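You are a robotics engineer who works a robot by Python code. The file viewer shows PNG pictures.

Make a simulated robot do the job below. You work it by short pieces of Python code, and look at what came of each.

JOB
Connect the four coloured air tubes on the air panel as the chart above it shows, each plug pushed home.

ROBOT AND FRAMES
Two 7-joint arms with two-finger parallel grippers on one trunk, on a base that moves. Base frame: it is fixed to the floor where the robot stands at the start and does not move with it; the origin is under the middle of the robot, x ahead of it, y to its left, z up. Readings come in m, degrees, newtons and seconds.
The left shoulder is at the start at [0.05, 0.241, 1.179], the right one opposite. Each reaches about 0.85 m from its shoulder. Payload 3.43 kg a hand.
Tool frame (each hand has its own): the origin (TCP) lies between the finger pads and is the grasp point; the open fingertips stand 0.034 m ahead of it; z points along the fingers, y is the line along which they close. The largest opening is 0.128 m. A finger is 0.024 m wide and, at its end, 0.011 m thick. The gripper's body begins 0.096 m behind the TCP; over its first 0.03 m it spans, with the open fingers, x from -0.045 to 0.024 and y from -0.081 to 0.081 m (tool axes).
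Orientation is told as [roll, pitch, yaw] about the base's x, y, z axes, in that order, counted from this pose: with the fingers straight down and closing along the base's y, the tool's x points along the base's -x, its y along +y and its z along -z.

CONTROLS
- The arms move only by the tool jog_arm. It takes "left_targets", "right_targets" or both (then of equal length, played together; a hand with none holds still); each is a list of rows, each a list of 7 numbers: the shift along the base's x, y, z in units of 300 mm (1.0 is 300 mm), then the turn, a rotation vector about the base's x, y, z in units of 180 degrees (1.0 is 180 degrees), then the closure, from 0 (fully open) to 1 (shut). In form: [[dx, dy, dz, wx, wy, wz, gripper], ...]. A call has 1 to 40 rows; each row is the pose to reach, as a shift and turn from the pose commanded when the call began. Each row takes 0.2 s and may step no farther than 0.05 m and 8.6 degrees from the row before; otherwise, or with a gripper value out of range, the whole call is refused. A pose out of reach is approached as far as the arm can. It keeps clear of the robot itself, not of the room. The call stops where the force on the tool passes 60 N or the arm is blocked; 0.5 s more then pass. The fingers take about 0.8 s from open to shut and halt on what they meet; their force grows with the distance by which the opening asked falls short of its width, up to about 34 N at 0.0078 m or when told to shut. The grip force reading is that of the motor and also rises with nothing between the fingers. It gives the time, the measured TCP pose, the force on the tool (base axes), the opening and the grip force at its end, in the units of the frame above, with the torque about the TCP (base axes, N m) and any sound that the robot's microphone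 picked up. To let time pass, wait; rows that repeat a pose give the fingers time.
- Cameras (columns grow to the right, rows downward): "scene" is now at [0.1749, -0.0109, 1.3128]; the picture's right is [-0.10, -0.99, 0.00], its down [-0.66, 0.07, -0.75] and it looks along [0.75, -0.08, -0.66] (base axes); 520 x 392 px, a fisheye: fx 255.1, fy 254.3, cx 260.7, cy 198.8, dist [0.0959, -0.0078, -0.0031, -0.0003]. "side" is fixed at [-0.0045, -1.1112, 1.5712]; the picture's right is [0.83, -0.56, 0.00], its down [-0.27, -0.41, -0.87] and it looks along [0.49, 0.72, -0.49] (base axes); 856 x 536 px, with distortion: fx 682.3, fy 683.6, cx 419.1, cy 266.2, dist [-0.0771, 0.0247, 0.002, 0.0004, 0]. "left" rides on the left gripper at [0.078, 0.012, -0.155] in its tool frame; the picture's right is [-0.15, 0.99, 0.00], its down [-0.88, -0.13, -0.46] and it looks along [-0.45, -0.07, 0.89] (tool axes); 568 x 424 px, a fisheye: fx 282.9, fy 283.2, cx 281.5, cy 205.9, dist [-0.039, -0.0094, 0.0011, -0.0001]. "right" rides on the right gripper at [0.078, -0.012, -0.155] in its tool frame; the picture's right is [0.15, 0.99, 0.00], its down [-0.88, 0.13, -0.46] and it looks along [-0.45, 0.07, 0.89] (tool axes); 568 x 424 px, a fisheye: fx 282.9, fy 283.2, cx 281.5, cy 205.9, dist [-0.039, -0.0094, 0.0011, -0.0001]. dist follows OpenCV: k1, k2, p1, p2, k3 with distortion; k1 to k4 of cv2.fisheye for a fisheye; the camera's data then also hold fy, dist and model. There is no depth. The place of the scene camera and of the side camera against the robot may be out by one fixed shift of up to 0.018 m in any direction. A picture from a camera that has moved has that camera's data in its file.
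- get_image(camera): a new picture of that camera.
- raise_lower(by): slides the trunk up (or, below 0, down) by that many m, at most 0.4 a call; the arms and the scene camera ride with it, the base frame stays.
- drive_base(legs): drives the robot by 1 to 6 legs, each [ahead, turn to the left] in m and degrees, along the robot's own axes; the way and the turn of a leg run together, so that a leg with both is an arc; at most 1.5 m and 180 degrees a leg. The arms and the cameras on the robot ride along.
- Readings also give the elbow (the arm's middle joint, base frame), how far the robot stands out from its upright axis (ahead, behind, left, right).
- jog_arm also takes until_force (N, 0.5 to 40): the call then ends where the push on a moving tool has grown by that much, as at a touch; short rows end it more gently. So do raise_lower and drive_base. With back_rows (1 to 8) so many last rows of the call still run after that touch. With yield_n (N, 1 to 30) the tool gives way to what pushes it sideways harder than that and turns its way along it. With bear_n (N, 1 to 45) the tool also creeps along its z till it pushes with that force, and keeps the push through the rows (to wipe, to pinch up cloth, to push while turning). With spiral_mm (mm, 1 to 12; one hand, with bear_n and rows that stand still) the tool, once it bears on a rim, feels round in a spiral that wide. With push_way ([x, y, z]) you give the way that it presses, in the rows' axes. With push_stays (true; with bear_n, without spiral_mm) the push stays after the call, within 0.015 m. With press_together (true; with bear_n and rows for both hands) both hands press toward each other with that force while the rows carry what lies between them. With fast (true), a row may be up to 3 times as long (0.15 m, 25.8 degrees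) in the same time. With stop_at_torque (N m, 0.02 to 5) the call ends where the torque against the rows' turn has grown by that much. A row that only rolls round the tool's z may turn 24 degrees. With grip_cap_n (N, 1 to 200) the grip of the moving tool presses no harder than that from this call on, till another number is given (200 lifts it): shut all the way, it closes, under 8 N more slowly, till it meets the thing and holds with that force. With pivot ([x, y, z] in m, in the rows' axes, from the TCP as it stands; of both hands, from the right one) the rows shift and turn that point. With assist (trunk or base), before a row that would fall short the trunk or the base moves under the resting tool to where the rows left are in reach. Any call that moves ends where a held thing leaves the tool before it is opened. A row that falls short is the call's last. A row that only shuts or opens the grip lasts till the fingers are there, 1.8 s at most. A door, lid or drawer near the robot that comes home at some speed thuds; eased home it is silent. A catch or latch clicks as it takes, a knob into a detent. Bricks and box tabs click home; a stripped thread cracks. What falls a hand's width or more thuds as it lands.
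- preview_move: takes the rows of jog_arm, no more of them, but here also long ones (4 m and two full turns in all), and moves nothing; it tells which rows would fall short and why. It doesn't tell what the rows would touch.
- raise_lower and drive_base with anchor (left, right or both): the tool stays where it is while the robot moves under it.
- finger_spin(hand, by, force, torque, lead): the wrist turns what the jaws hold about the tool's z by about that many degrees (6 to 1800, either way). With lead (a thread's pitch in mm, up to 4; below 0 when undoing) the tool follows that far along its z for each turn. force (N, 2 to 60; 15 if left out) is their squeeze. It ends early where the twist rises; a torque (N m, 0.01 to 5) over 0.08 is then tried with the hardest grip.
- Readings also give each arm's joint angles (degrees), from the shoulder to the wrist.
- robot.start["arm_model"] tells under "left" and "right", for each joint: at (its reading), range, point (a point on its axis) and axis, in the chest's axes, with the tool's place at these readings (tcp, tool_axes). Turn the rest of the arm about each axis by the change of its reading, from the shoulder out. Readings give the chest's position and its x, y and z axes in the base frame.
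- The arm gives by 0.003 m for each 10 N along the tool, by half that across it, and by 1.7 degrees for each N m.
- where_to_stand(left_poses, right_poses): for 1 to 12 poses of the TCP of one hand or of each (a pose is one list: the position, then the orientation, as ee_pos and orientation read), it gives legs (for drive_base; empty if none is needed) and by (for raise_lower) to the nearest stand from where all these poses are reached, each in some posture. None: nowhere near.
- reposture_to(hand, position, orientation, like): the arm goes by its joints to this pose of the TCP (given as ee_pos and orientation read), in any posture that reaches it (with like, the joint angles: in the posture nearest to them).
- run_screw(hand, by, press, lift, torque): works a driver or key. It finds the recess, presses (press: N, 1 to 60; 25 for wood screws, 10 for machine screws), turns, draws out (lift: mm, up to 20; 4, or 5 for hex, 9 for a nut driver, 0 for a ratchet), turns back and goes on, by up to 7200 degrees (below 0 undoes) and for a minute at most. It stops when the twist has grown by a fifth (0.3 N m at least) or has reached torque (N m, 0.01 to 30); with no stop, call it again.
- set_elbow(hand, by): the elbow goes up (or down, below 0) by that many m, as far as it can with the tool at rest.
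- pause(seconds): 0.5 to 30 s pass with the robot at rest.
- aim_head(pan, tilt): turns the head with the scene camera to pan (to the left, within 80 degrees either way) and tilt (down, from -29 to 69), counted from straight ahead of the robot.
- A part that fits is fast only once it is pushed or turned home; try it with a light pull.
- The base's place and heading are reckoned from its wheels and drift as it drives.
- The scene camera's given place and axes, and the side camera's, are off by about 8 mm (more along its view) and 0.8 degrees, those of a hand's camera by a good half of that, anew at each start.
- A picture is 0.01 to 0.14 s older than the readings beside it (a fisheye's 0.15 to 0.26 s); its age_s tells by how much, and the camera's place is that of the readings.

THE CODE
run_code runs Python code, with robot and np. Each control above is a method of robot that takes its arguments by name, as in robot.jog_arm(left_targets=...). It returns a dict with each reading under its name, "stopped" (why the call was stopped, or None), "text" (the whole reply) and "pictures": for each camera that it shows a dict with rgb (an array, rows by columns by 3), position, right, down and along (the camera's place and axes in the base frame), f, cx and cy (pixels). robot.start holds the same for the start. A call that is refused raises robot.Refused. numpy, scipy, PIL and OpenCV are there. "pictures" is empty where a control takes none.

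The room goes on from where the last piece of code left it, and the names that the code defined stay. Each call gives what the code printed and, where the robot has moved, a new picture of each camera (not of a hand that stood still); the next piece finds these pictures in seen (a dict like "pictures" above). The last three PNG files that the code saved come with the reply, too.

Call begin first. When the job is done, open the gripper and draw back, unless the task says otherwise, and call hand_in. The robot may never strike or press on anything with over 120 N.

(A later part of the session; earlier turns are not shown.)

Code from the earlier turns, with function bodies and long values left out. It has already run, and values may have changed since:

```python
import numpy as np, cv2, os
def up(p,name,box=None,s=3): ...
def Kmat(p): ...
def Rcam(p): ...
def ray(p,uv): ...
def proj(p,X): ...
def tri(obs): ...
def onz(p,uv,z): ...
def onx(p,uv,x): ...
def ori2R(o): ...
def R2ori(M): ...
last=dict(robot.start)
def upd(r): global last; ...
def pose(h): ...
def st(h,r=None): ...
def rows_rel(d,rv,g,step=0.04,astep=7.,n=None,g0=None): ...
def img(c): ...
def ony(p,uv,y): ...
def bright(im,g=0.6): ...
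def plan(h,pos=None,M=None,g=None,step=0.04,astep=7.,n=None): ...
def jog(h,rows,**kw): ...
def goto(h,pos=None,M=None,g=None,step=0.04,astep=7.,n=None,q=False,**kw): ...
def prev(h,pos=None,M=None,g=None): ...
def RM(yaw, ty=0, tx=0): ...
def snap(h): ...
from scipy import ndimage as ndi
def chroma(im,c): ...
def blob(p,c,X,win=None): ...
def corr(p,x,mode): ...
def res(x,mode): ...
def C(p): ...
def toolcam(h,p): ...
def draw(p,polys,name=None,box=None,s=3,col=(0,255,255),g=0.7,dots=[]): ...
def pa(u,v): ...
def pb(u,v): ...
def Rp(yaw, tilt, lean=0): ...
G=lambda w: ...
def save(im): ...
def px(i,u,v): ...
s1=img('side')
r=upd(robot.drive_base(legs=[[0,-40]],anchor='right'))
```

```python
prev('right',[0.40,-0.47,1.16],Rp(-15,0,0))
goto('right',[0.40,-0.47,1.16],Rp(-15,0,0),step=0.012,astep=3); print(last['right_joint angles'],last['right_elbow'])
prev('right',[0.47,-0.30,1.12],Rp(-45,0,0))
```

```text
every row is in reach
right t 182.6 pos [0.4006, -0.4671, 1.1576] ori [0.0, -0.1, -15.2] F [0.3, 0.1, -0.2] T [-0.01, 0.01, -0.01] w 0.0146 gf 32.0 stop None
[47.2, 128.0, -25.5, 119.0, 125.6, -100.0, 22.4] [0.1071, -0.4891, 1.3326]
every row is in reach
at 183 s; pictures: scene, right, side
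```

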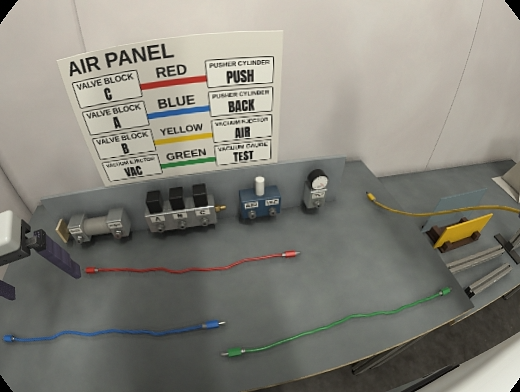

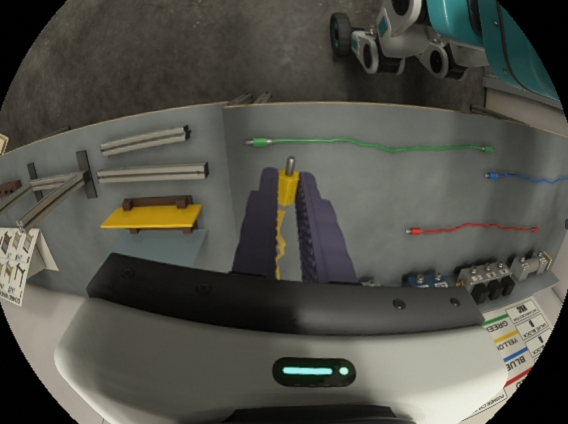

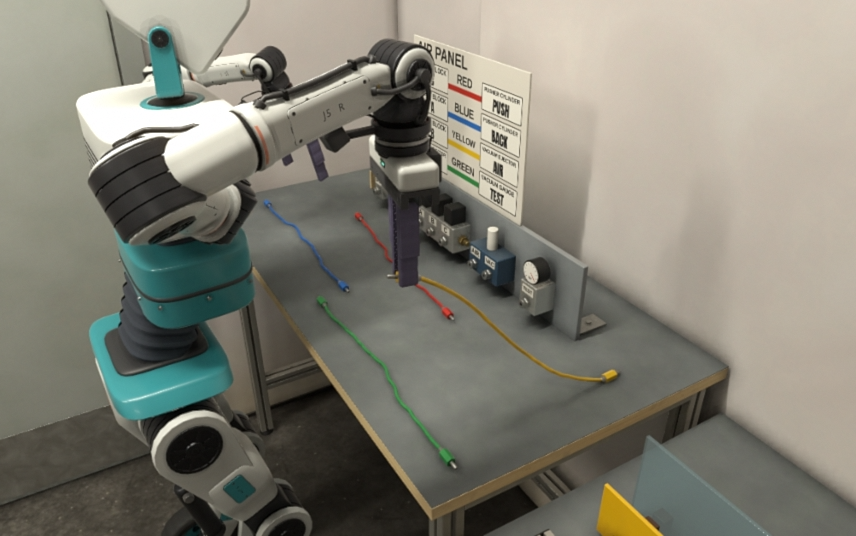

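```python
goto('right',[0.49,-0.30,1.15],Rp(-45,0,0),step=0.012,astep=3); print(last['right_joint angles'],last['right_elbow'])
prev('right',[0.56,-0.14,1.12],Rp(-70,5,0))
goto('right',[0.56,-0.14,1.12],Rp(-70,5,0),step=0.012,astep=3); print(last['right_joint angles'],last['right_elbow'])
```

```text
right t 186.3 pos [0.4877, -0.3021, 1.1507] ori [-0.3, 0.0, -44.8] F [-0.2, -0.2, -0.4] T [0.02, -0.01, 0.02] w 0.0146 gf 32.1 stop None
[3.3, 133.1, 20.0, 123.1, 138.0, -83.4, 80.2] [0.2379, -0.4642, 1.4116]
every row is in reach
right t 189.9 pos [0.561, -0.139, 1.1225] ori [0.1, -4.9, -69.9] F [0.0, -0.3, -0.7] T [-0.01, -0.01, -0.02] w 0.0146 gf 32.3 stop None
[-52.0, 146.6, 78.2, 111.1, 119.7, -92.2, 142.3] [0.4467, -0.4021, 1.3553]
at 190 s; pictures: scene, right, side
```

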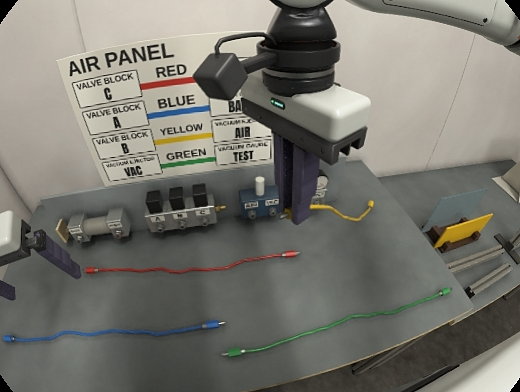

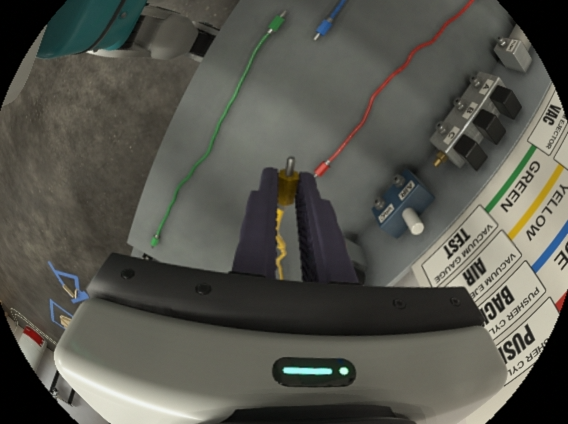

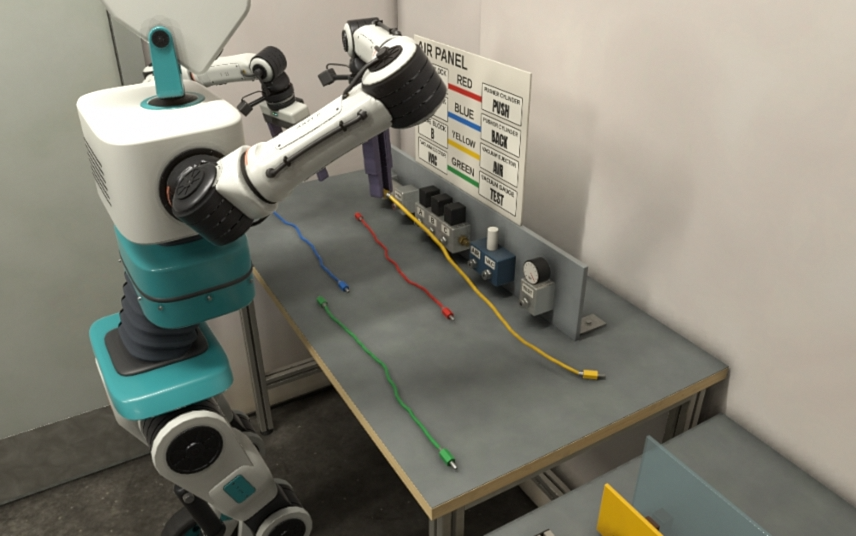

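```python
prev('right',[0.595,-0.055,0.87],Rp(-76,15,0))
goto('right',[0.585,-0.07,0.98],Rp(-76,15,0),step=0.012,astep=3); print(last['right_joint angles'],last['right_elbow'])
goto('right',[0.595,-0.055,0.875],Rp(-76,15,0),step=0.01,astep=3); print(last['right_joint angles'],last['right_elbow'])
```

```text
right hand would fall short: row 1, 2, 3, 4, 5, 6, 7 (row 1: joint 2 at its end (1 is at the shoulder); short by 0.02 m and 1.0 degrees; another posture of the arm reaches the last pose; with assist the robot looks for a place from which the rows are in reach)
right t 190.8 pos [0.5633, -0.1364, 1.1091] ori [0.1, -5.7, -70.7] F [0.2, -0.6, -0.7] T [0.01, 0.01, 0.0] w 0.0146 gf 31.8 stop None
[-61.6, 146.7, 86.9, 111.9, 113.5, -97.6, 147.5] [0.4697, -0.4023, 1.3217]
right t 191.4 pos [0.5643, -0.1355, 1.1061] ori [0.2, -5.8, -71.2] F [0.4, 0.5, -0.3] T [0.03, -0.01, -0.02] w 0.0146 gf 31.9 stop None
[-65.9, 146.8, 91.4, 111.6, 111.2, -100.7, 149.2] [0.4797, -0.3991, 1.3011]
at 191 s; pictures: scene, right, side
```

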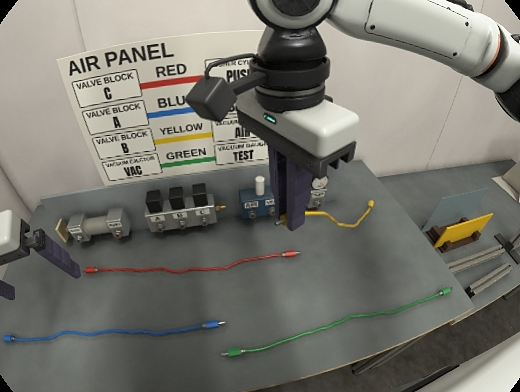

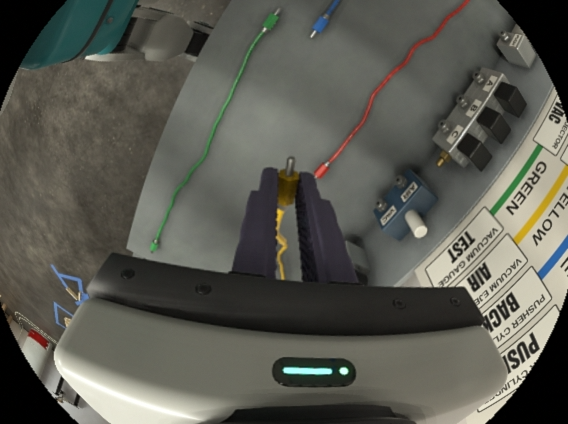

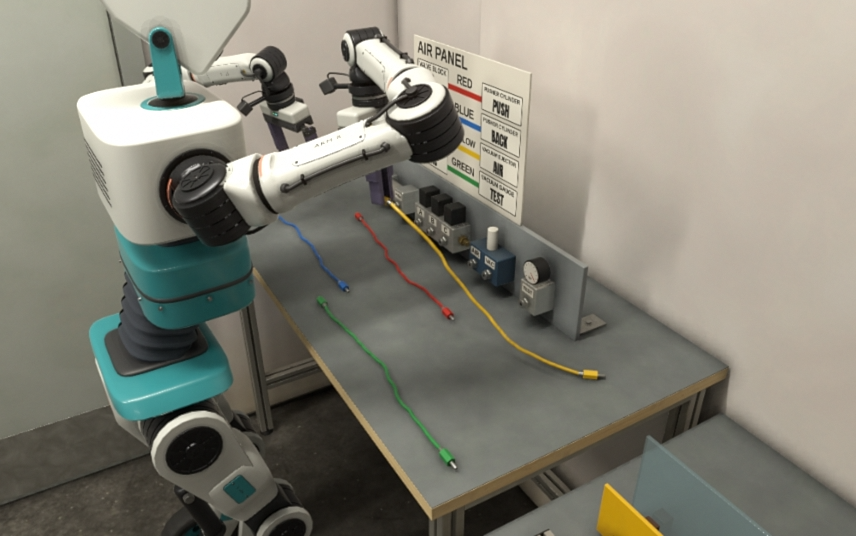

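```python
goto('left',[0.62,0.17,1.18],Rp(10,25)); print(last['left_elbow'],last['stands out'],last['left_joint angles'])
```

```text
left t 192.9 pos [0.6197, 0.1704, 1.1836] ori [0.1, -24.7, 9.9] F [-0.1, -0.1, -0.1] T [0.0, -0.03, -0.01] w 0.128 gf 0.1 stop None
[0.4596, 0.4357, 1.3135] [0.461, 0.28, 0.502, 0.451] [120.4, 43.5, -82.3, 116.6, -81.9, 103.3, -95.7]
at 193 s; pictures: scene, left, side
```

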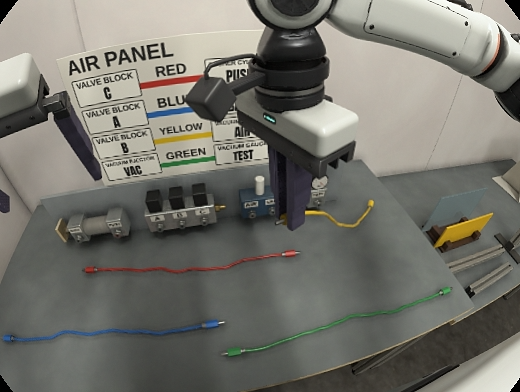

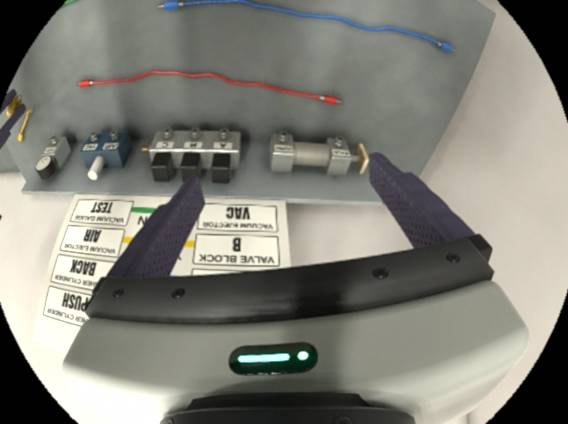

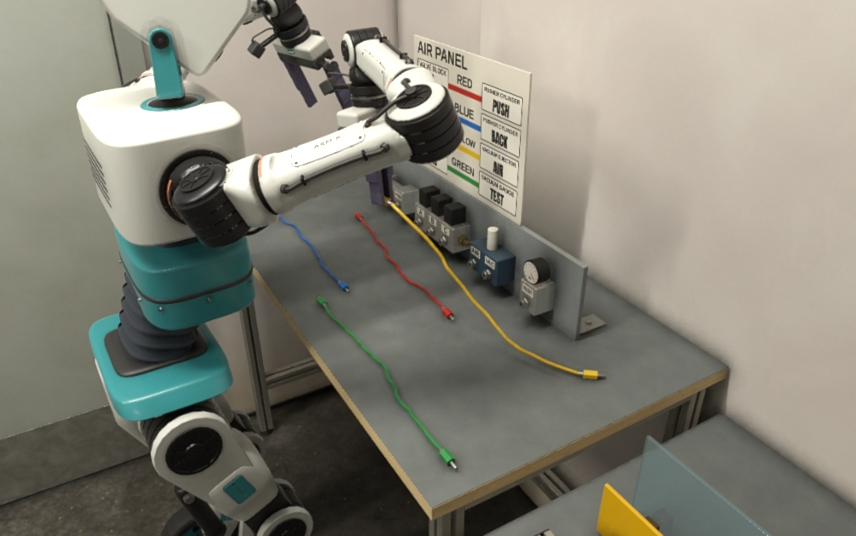

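```python
r=upd(robot.raise_lower(by=-0.08)); st('right')
r=upd(robot.drive_base(legs=[[0,9]])); st('right'); print(last['robot x, y, heading'],r['stopped'])
r=upd(robot.raise_lower(by=-0.11)); st('right'); st('left')
```

```text
right t 194.4 pos [0.564, -0.1347, 1.0258] ori [0.2, -5.8, -71.2] F [-0.2, 0.6, -0.4] T [0.01, -0.01, 0.03] w 0.0146 gf 31.9 stop None
right t 195.8 pos [0.5822, -0.0768, 1.0253] ori [0.2, -5.7, -62.3] F [-0.2, -0.3, -0.6] T [-0.01, 0.0, 0.0] w 0.0146 gf 31.7 stop None
[0.1916, 0.0004, 7.6] None
right t 197.7 pos [0.5813, -0.0757, 0.9157] ori [0.2, -5.7, -62.3] F [-0.2, -1.1, -0.2] T [0.02, 0.02, -0.02] w 0.0146 gf 31.9 stop None
left t 197.7 pos [0.5877, 0.2348, 0.9936] ori [0.0, -24.8, 18.9] F [-0.3, 0.7, 0.2] T [0.0, 0.03, 0.0] w 0.128 gf 0.0 stop None
at 198 s; pictures: scene, right, left, side
```

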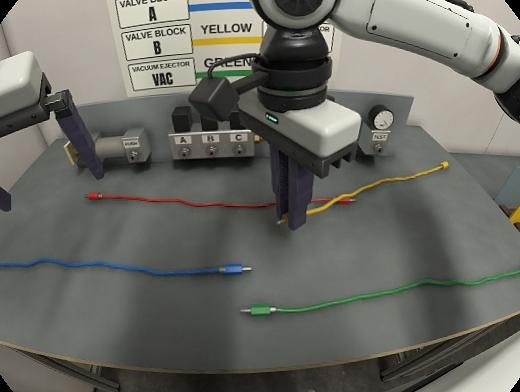

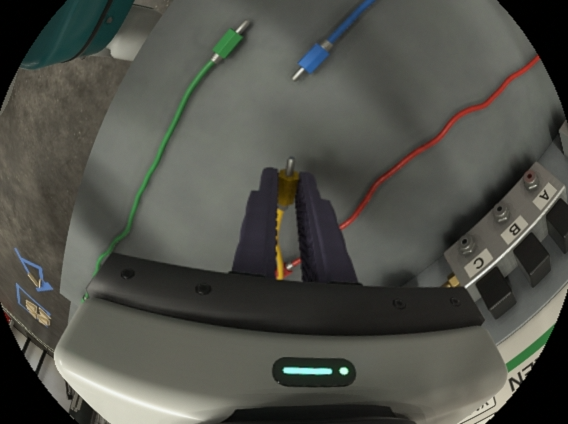

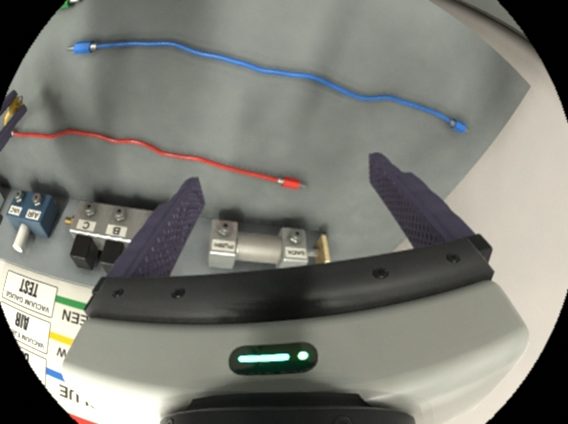

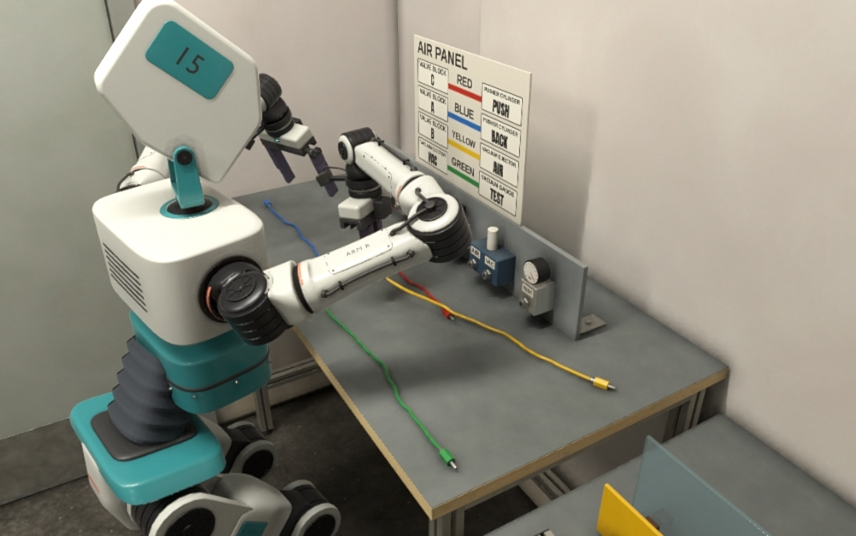

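```python
prev('right',[0.54,-0.085,0.916],Rp(-80,10,0))
goto('right',[0.54,-0.085,0.916],Rp(-80,10,0),step=0.008,astep=3); print(last['right_joint angles'],last['right_elbow'])
```

```text
right hand would fall short: row 2, 3 (row 2: joint 1, 2 at its end (1 is at the shoulder); short by 0.014 m and 6.0 degrees; another posture of the arm reaches the last pose; with assist the robot looks for a place from which the rows are in reach)
right t 198.5 pos [0.5711, -0.0783, 0.9171] ori [0.2, -6.8, -67.8] F [-0.1, 0.7, -1.0] T [0.0, 0.0, -0.01] w 0.0146 gf 31.7 stop None
[-63.2, 146.9, 89.3, 113.4, 113.3, -100.0, 155.9] [0.5339, -0.3512, 1.1218]
at 199 s; pictures: scene, right, side
```

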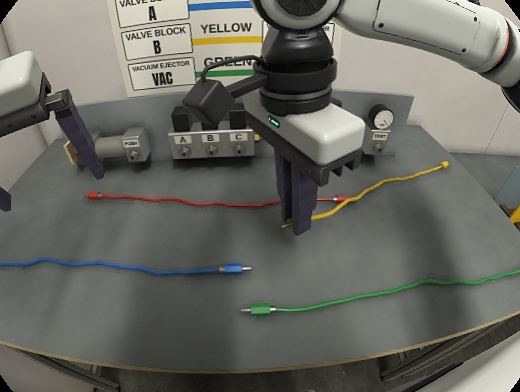

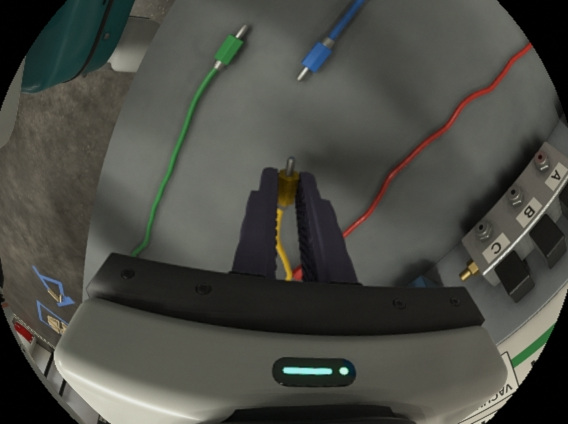

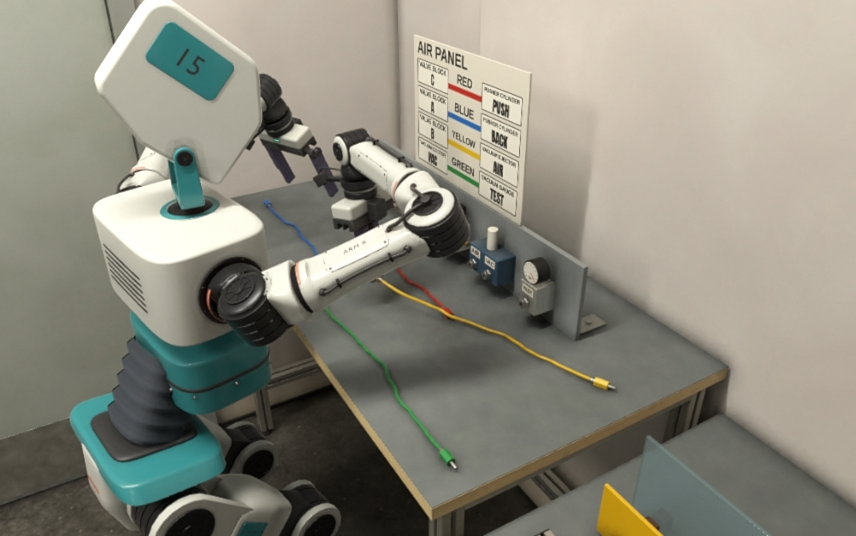

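```python
r=upd(robot.drive_base(legs=[[-0.03,0]])); st('right'); print(last['robot x, y, heading'],r['stopped'])
r=upd(robot.raise_lower(by=-0.045)); st('right')
r=upd(robot.raise_lower(by=-0.02,until_force=3)); st('right',r); st('left')
```

```text
right t 199.5 pos [0.5407, -0.0842, 0.9156] ori [0.1, -6.7, -67.8] F [0.5, 0.3, 0.7] T [0.02, 0.03, 0.02] w 0.0146 gf 31.4 stop None
[0.163, -0.002, 7.5] None
right t 200.7 pos [0.5409, -0.0839, 0.8719] ori [0.2, -6.7, -67.8] F [1.1, -0.3, -0.8] T [0.01, -0.03, 0.0] w 0.0146 gf 31.8 stop None
right t 202.4 pos [0.5391, -0.0844, 0.8578] ori [0.1, -6.8, -67.8] F [-1.1, -0.1, 0.8] T [-0.06, -0.02, 0.0] w 0.0146 gf 31.8 stop the force on the tool changed by as much as was asked; the commanded pose is now the measured one
left t 202.4 pos [0.5584, 0.23, 0.9351] ori [0.0, -24.8, 18.9] F [0.5, 0.3, 0.5] T [0.0, 0.02, -0.01] w 0.128 gf 0.1 stop the force on the tool changed by as much as was asked; the commanded pose is now the measured one
at 202 s; pictures: scene, right, left, side
```

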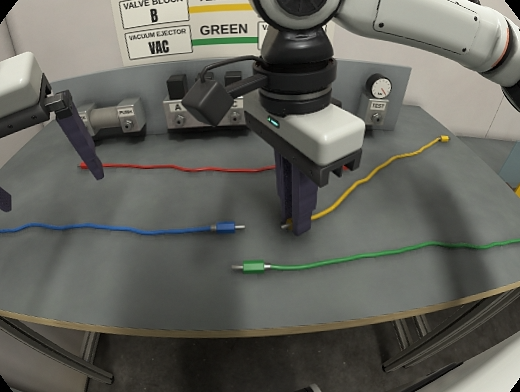

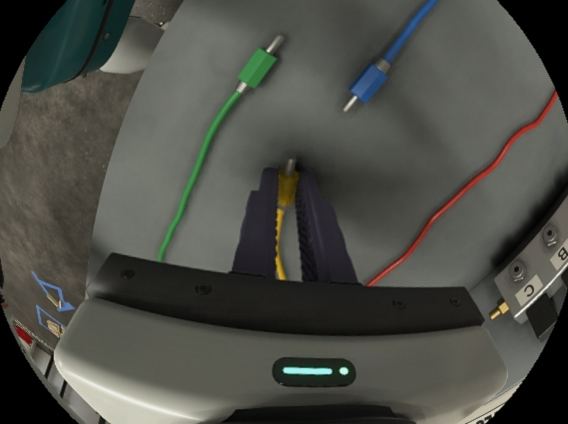

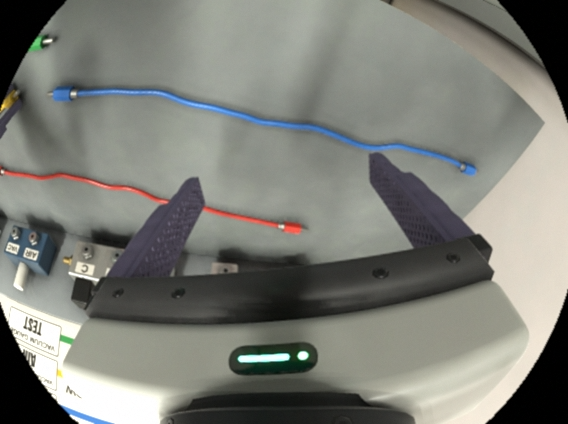

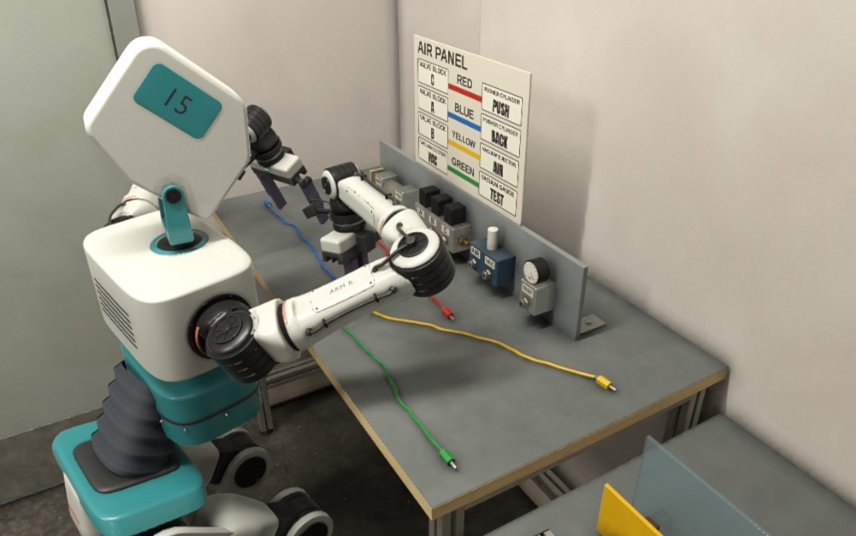

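```python
r=jog('right',[[0,0,0,0,0,0,g] for g in (G(0.012),G(0.018),G(0.025),G(0.035),G(0.035))]); st('right',r)
r=upd(robot.raise_lower(by=0.24)); st('right')
r=upd(robot.drive_base(legs=[[0.012,0],[0,-11]])); print(last['robot x, y, heading'],r['stopped'],last['chest position'])
r=upd(robot.reposture_to(hand='right',position=[0.56,-0.27,1.08],orientation=[0,-15,-10],like=[110,45,-100,115,100,-85,70])); print(r['text'])
```

```text
right t 203.7 pos [0.5391, -0.0844, 0.8579] ori [0.1, -6.8, -67.8] F [-0.2, 0.1, 0.4] T [0.03, 0.01, -0.02] w 0.0343 gf 0.1 stop None
right t 207.2 pos [0.5394, -0.0833, 1.0984] ori [0.1, -6.8, -67.8] F [0.2, 0.4, 0.2] T [0.01, 0.02, 0.02] w 0.0343 gf 0.1 stop None
[0.1723, -0.0033, -3.2] None [0.1753, -0.0004, 1.1832]
t: 215.2
left_ee_pos: [0.6078, 0.1548, 1.1753]
left_orientation: [0.0, -24.8, 8.1]
left_ft_force: [-0.6, 1.0, 0.5]
left_wrist_torque: [-0.01, 0.01, -0.03]
left_gripper_width: 0.128
left_grip_force: 0.1
left_joint angles: [119.6, 43.5, -81.5, 116.7, -82.4, 103.6, -95.7]
left_elbow: [0.4556, 0.4214, 1.3016]
right_ee_pos: [0.5598, -0.2708, 1.0807]
right_orientation: [0.0, -15.2, -10.0]
right_ft_force: [0.9, 0.3, 0.0]
right_wrist_torque: [0.0, 0.0, 0.01]
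right_gripper_width: 0.0343
right_grip_force: 0.0
right_joint angles: [116.3, 60.7, -93.1, 125.6, 97.6, -93.9, 71.4]
right_elbow: [0.3465, -0.5143, 1.259]
trunk travel left (down, up): [-0.354, 0.047]
robot x, y, heading: [0.1723, -0.0034, -3.3]
stands out: [0.462, 0.28, 0.503, 0.562]
chest position: [0.1751, -0.0021, 1.1824]
chest axes: [[0.9984, -0.0571, 0.0], [0.0571, 0.9984, 0.0], [0.0, 0.0, 1.0]]
head pan, tilt: [-14.9, 42.1]
at 215 s; pictures: scene, right, left, side
```

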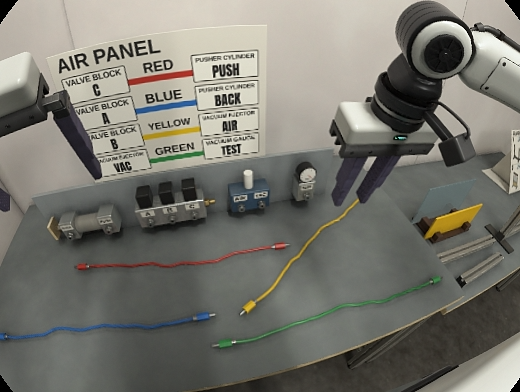

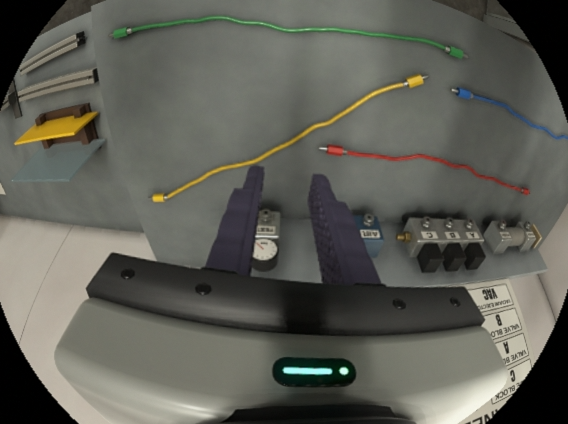

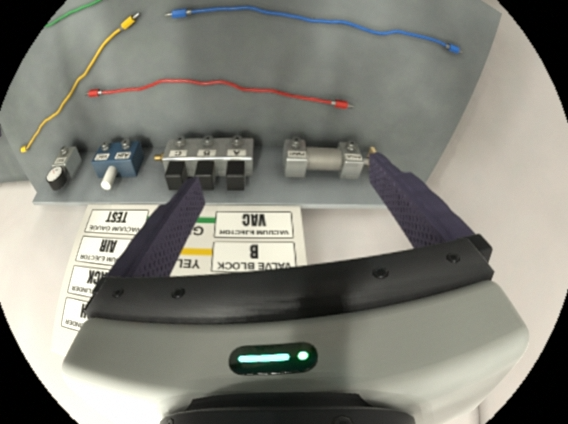

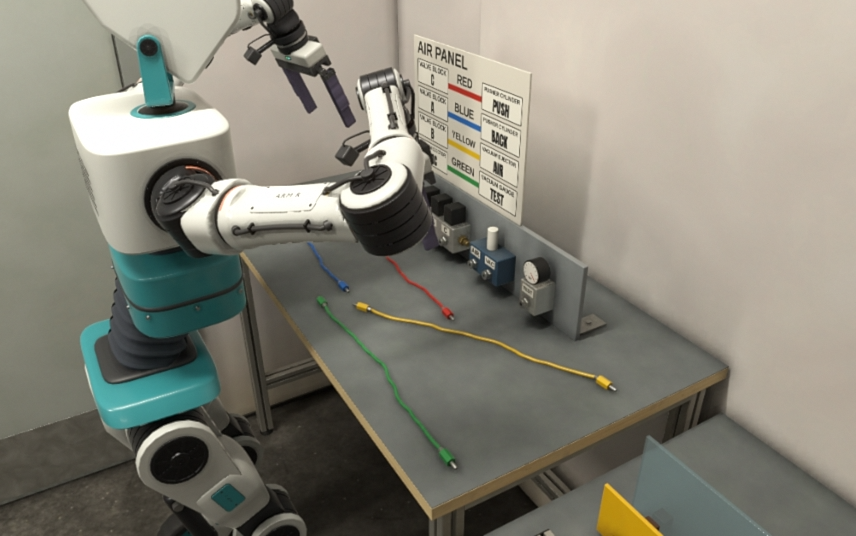

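```python
upd(robot.aim_head(pan=0,tilt=42))
goto('left',[0.58,0.33,1.08],Rp(-4,15),q=True); print(last['left_elbow'])
svR=[]
for pos,M in [([0.71,-0.29,0.93],Rp(-4,20)),([0.70,-0.25,0.93],Rp(-4,55)),([0.71,-0.15,0.93],Rp(-4,55)),([0.72,-0.15,0.93],Rp(-4,20)),([0.73,0.03,0.93],Rp(-4,20)),([0.72,0.03,0.93],Rp(-4,55)),([0.71,-0.04,0.93],Rp(25,40))]:
    goto('right',pos,M,g=0.0,step=0.03,astep=6,q=True); svR.append(snap('right')); print(last['right_ee_pos'],last['right_joint angles'])
goto('right',[0.62,-0.25,1.02],Rp(-4,20),q=True)
save(np.vstack([np.hstack([draw(C(p),[],None,(90,40,480,300),1.7) for p in svR[i:i+3]]) for i in (0,3)]))
```

```text
[0.3172, 0.5362, 1.2043]
[0.708, -0.2886, 0.9301] [96.0, 50.1, -103.9, 100.1, 76.1, -68.2, 54.8]
[0.7017, -0.2514, 0.9297] [82.0, 54.4, -107.5, 123.8, 13.3, -67.6, 95.3]
[0.7082, -0.1509, 0.9281] [79.7, 35.4, -103.7, 118.6, 16.8, -80.1, 98.6]
[0.7235, -0.1483, 0.9317] [88.2, 29.6, -93.8, 94.2, 69.6, -77.4, 68.2]
[0.7308, 0.0286, 0.9285] [86.9, -1.1, -93.4, 70.4, 68.9, -80.0, 74.8]
[0.7168, 0.031, 0.9312] [86.4, -1.2, -109.6, 93.5, 30.5, -84.7, 110.1]
[0.7119, -0.0398, 0.9284] [97.0, 24.2, -113.7, 106.5, 47.9, -49.8, 75.4]
at 235 s; pictures: scene, right, left, side, p005.png
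```

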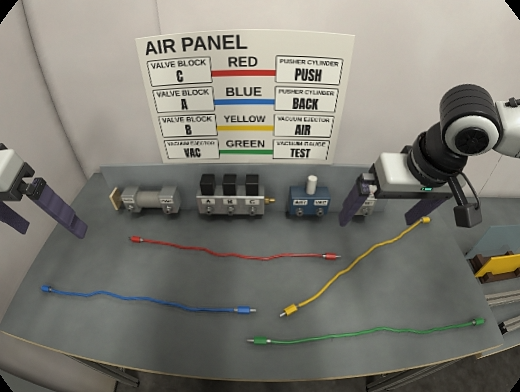

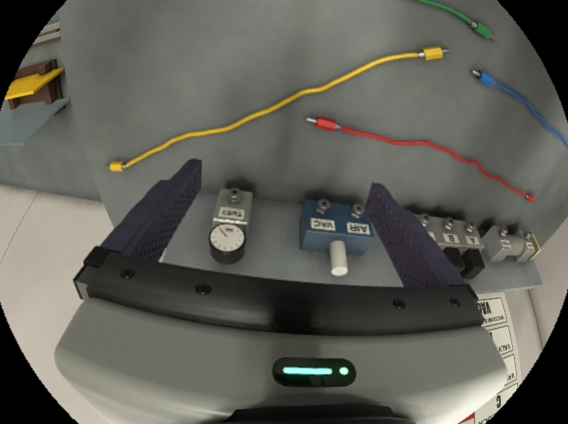

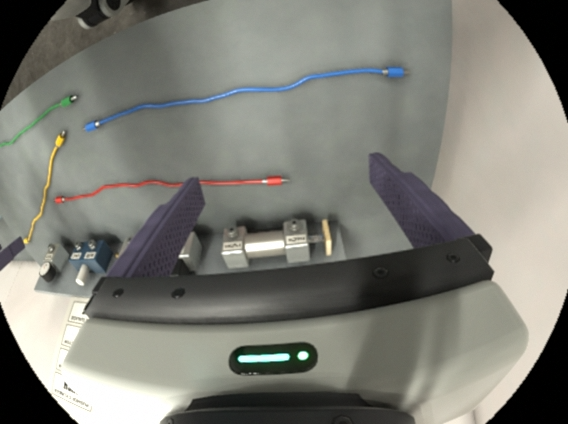

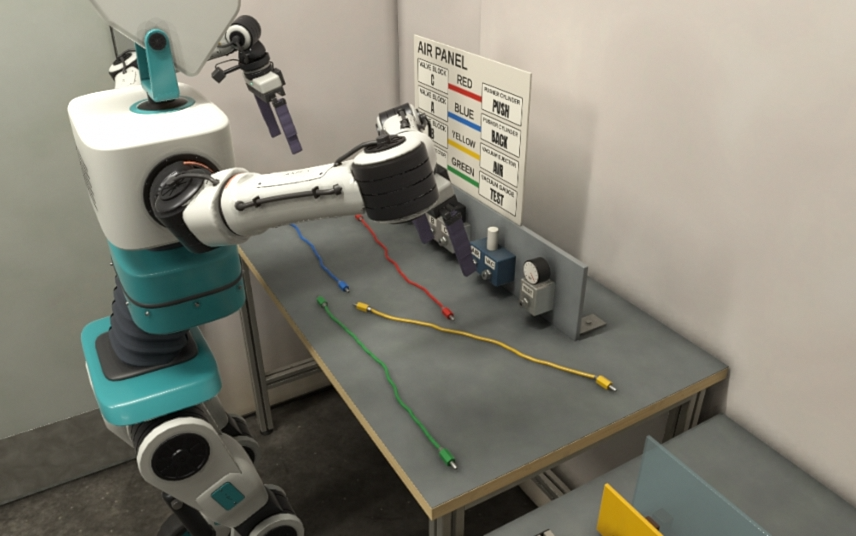

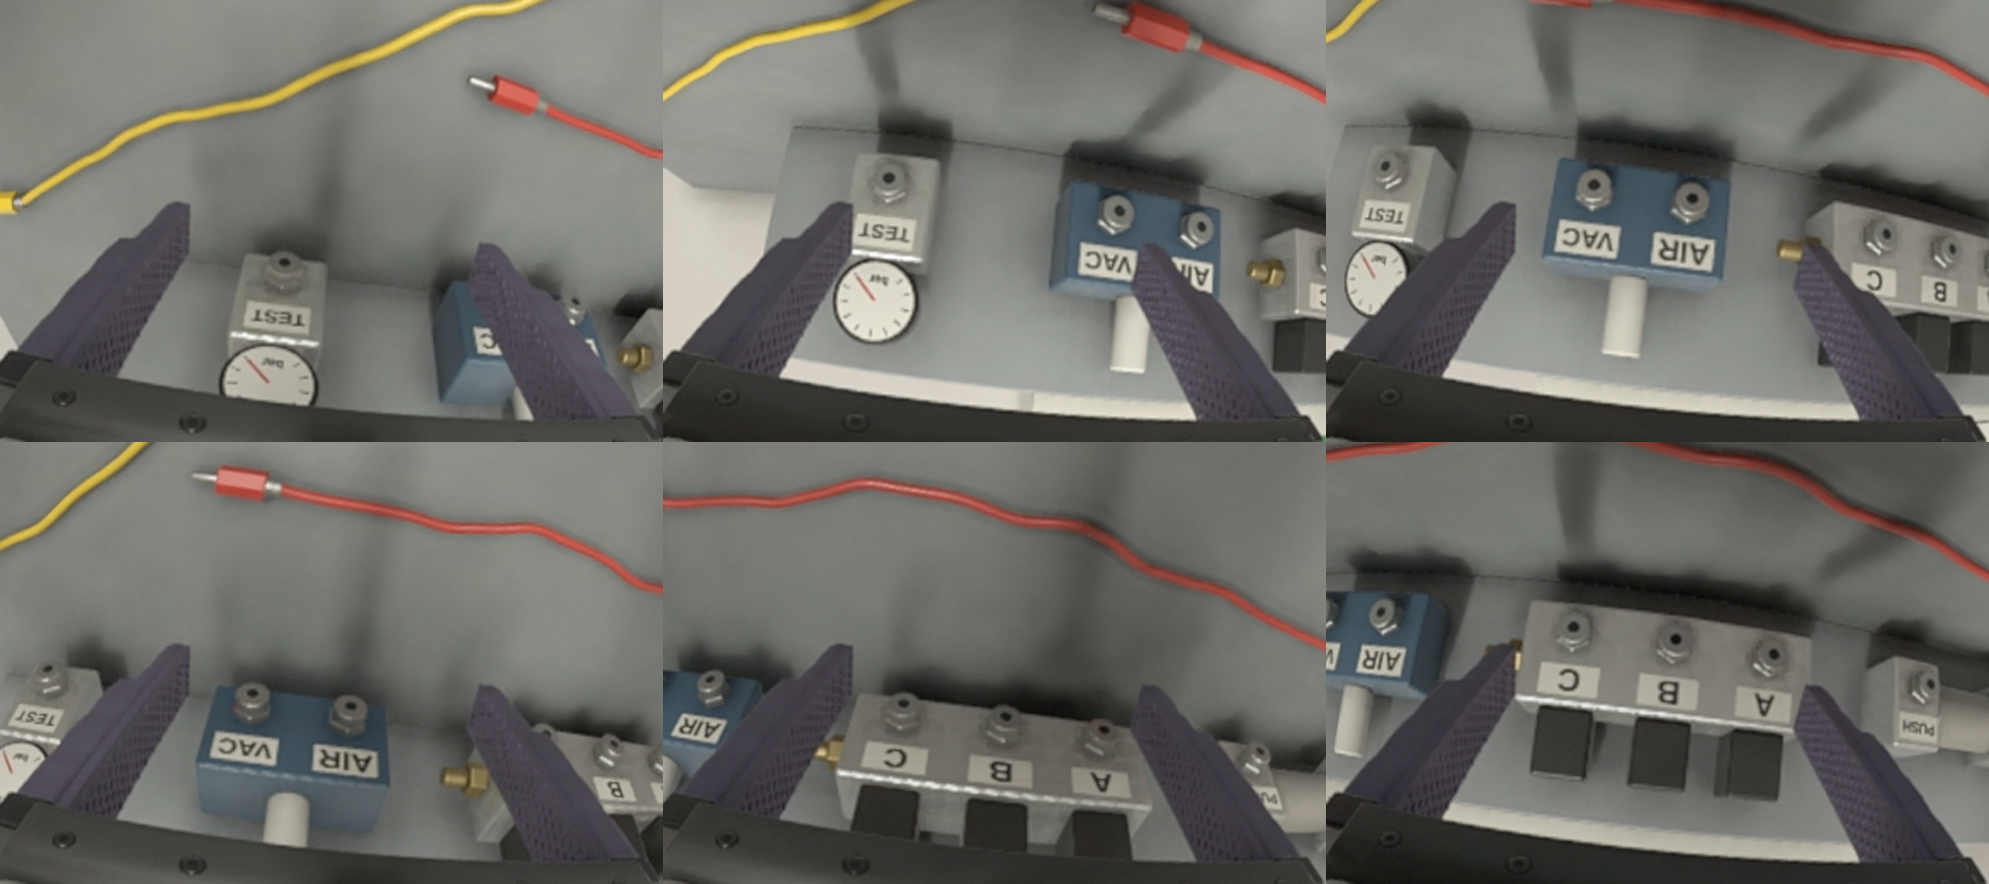

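```python
svL=[]
for pos,M in [([0.74,0.24,0.93],Rp(-4,20)),([0.73,0.24,0.93],Rp(-4,55)),([0.73,0.14,0.93],Rp(-20,40)),([0.72,0.05,0.93],Rp(-4,55)),([0.73,0.05,0.93],Rp(-4,20)),([0.73,0.20,0.93],Rp(20,35))]:
    goto('left',pos,M,g=0.0,step=0.03,astep=6,q=True); svL.append(snap('left')); print(last['left_ee_pos'],last['left_joint angles'],last['left_elbow'])
goto('left',[0.64,0.27,1.02],Rp(-4,20),q=True); print(last['left_elbow'])
save(np.vstack([np.hstack([draw(C(p),[],None,(90,40,480,300),1.7) for p in svL[i:i+3]]) for i in (0,3)]))
def pm(i,u,v): return (90+((u%663)+0.5)/1.7-0.5,40+((v%442)+0.5)/1.7-0.5)
Q=[C(p) for p in svR]
PORT={}
for n,ob in dict(TEST=[(0,284,262),(1,888,178),(2,1385,166)],VAC=[(1,1118,212),(2,1594,186),(3,253,694)],AIR=[(1,1200,226),(2,1693,200),(3,351,708),(5,1381,612)],C=[(2,1883,236),(4,903,703),(5,1573,627)],B=[(2,1950,251),(4,1006,717),(5,1676,639)],A=[(4,1104,731),(5,1774,654)],PUSH=[(4,1263,750),(5,1929,684)]).items():
    X,e=tri([(Q[i],pm(i,u,v)) for i,u,v in ob]); PORT[n]=X; print(n,X,e)
```

```text
[0.743, 0.2395, 0.9306] [85.9, 52.8, -91.7, 98.9, -108.0, 72.1, -131.7] [0.453, 0.4583, 1.1782]
[0.7288, 0.2396, 0.9325] [30.1, 59.6, -46.2, 123.8, -164.1, 62.0, -118.8] [0.3498, 0.4946, 1.054]
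[0.7286, 0.1394, 0.9315] [45.9, 45.3, -52.1, 115.9, -141.9, 74.1, -139.1] [0.4263, 0.4355, 1.0409]
[0.7217, 0.0469, 0.9284] [76.3, 29.7, -100.0, 115.1, -163.4, 81.8, -83.8] [0.5136, 0.36, 1.1217]
[0.7301, 0.0534, 0.929] [83.5, 25.5, -88.7, 92.8, -114.4, 81.0, -111.8] [0.5309, 0.3335, 1.1579]
[0.7303, 0.2014, 0.9296] [81.5, 44.7, -92.9, 110.8, -134.3, 85.2, -86.4] [0.4809, 0.4284, 1.1532]
[0.3791, 0.511, 1.2014]
TEST [ 0.7565 -0.313   0.8758] [1.1, 1.5, 1.1]
VAC [ 0.7672 -0.1898  0.8757] [1.2, 0.8, 0.7]
AIR [ 0.7715 -0.138   0.8756] [0.7, 0.9, 0.2, 0.7]
C [ 0.7811 -0.02    0.8751] [0.9, 1.7, 0.7]
B [0.7852 0.0353 0.875 ] [0.6, 1.2, 0.4]
A [0.7884 0.0903 0.8755] [0.4, 0.4]
PUSH [0.7926 0.1976 0.8771] [1.5, 1.5]
at 250 s; pictures: scene, left, side, p006.png
```

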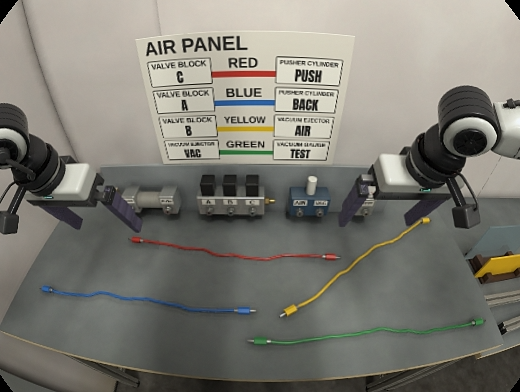

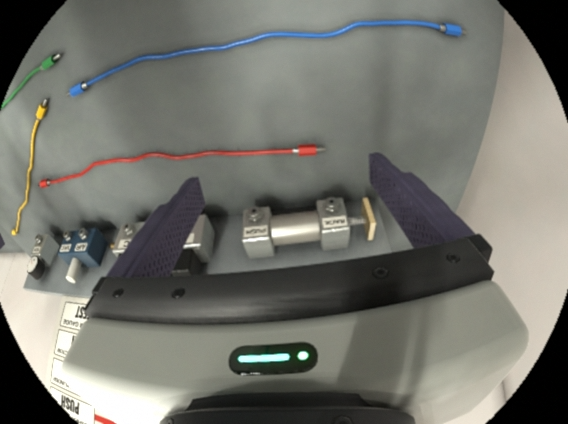

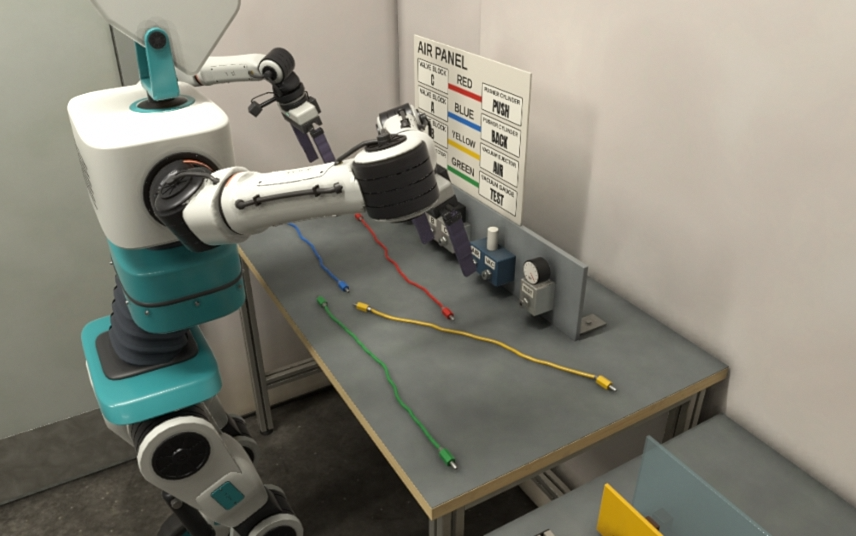

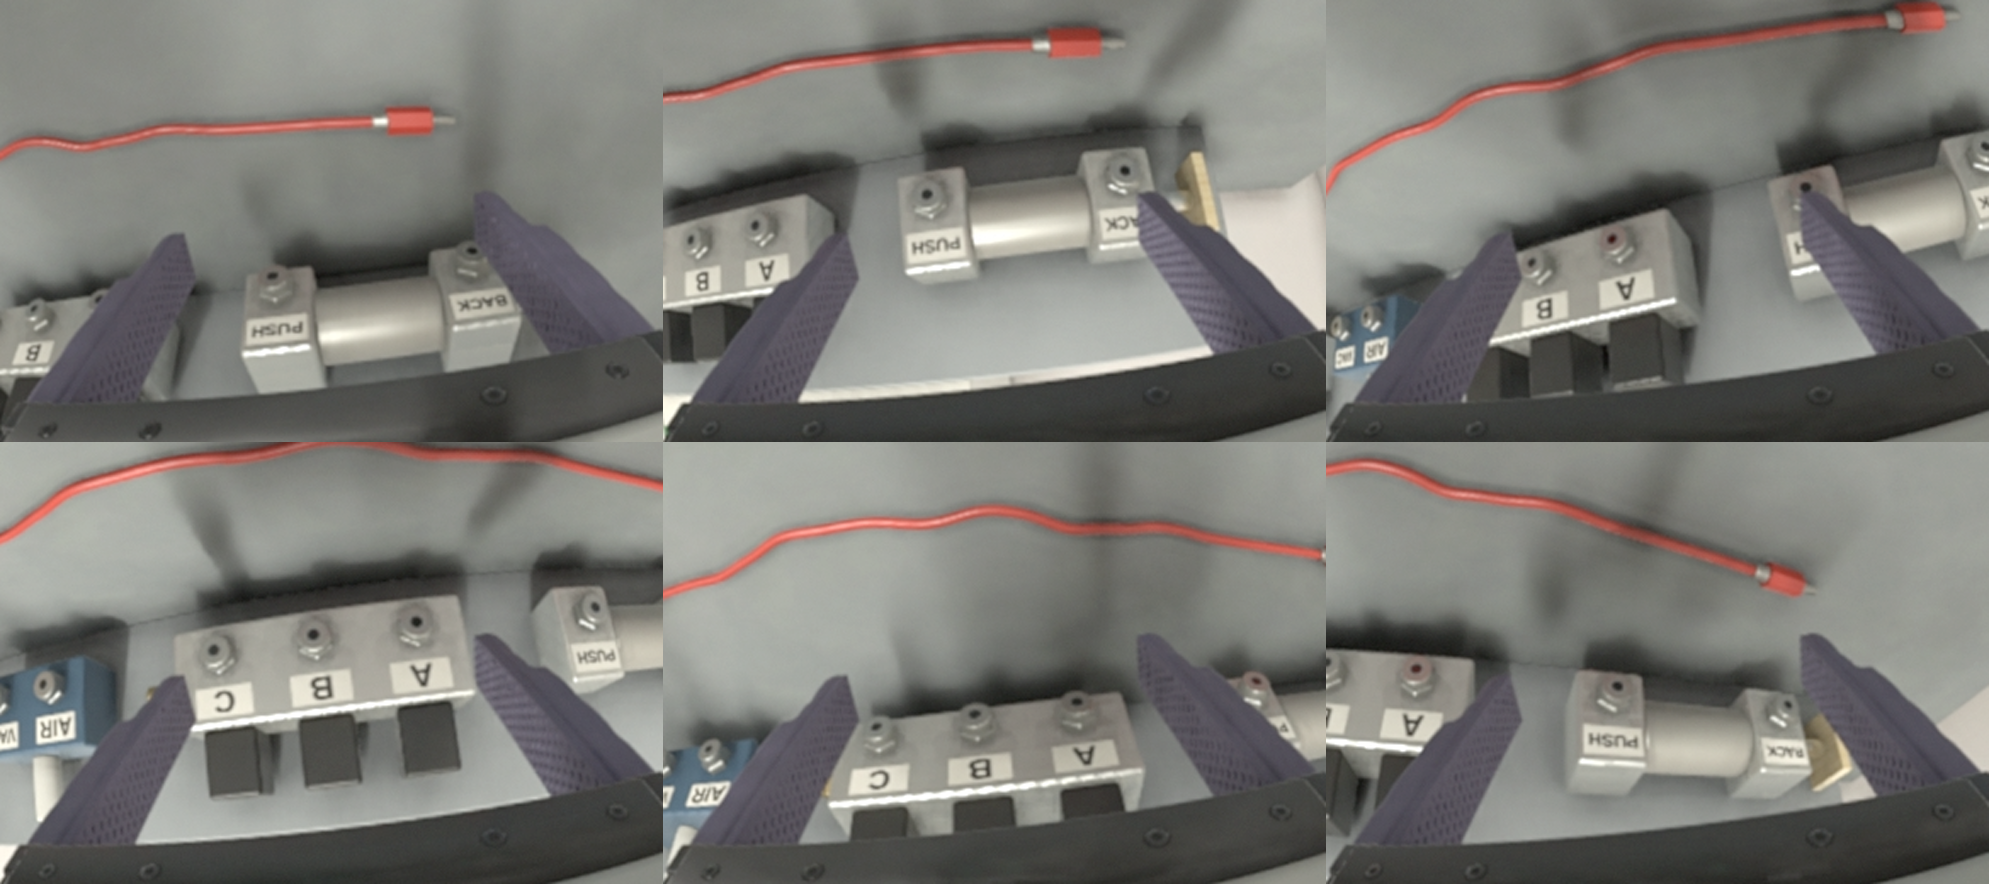

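```python
QL=[C(p) for p in svL]
PORT['BACK'],e=tri([(QL[i],pm(i,u,v)) for i,u,v in [(0,472,250),(1,1125,171),(5,1788,705)]]); print(PORT['BACK'],e)
def bore(q,X):
    uv=proj(q,X); H,W=q['rgb'].shape[:2]
    if not(15<uv[0]<W-15 and 15<uv[1]<H-15): return None
    px=q['f']/np.linalg.norm(X-q['position']); w=10; s=6
    u0,v0=int(round(uv[0])),int(round(uv[1]))
    sub=cv2.resize(np.ascontiguousarray(q['rgb'][v0-w:v0+w+1,u0-w:u0+w+1]),None,fx=s,fy=s,interpolation=cv2.INTER_CUBIC)
    g=sub.astype(float).max(2)
    yy,xx=np.mgrid[:g.shape[0],:g.shape[1]]; c=(uv-[u0-w,v0-w]+0.5)*s-0.5
    gs=cv2.GaussianBlur(g,(0,0),s*1.0); near=np.hypot(xx-c[0],yy-c[1])<3.2*s
    j=np.unravel_index(np.argmin(np.where(near,gs,1e9)),g.shape)
    rr=np.hypot(xx-j[1],yy-j[0]); lo=gs[j]; hi=np.median(g[(rr>0.0042*px*s)&(rr<0.0062*px*s)])
    m=(g<(lo+hi)/2)&(rr<0.005*px*s); lab,n=ndi.label(m)
    if lab[j]==0: return None
    m=lab==lab[j]; cc=np.array([xx[m].mean(),yy[m].mean()])
    vis=bright(sub,0.7).copy(); cs,_=cv2.findContours(m.astype(np.uint8),cv2.RETR_EXTERNAL,cv2.CHAIN_APPROX_NONE); cv2.drawContours(vis,cs,-1,(0,255,255),1)
    return (cc+0.5)/s-0.5+[u0-w,v0-w],hi-lo,vis
ob2=[];tiles=[]
for p in svR+svL:
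    q=C(p)
    for n,X in PORT.items():
        uv=proj(q,X)
        if np.linalg.norm(X-q['position'])>0.31 or uv[1]>270: continue
        b=bore(q,X)
        if b is None: continue
        t=b[2].copy(); cv2.putText(t,f'{len(ob2)} {n} {b[1]:.0f}',(2,12),0,0.42,(255,255,0),1); tiles.append(t); ob2.append((p,n,b[0]))
while len(tiles)%12: tiles.append(np.zeros_like(tiles[0]))
save(np.vstack([np.hstack(tiles[i:i+12]) for i in range(0,len(tiles),12)]))
```

```text
[0.8043 0.3103 0.8757] [0.4, 0.7, 0.8]
at 250 s; pictures: p007.png
```

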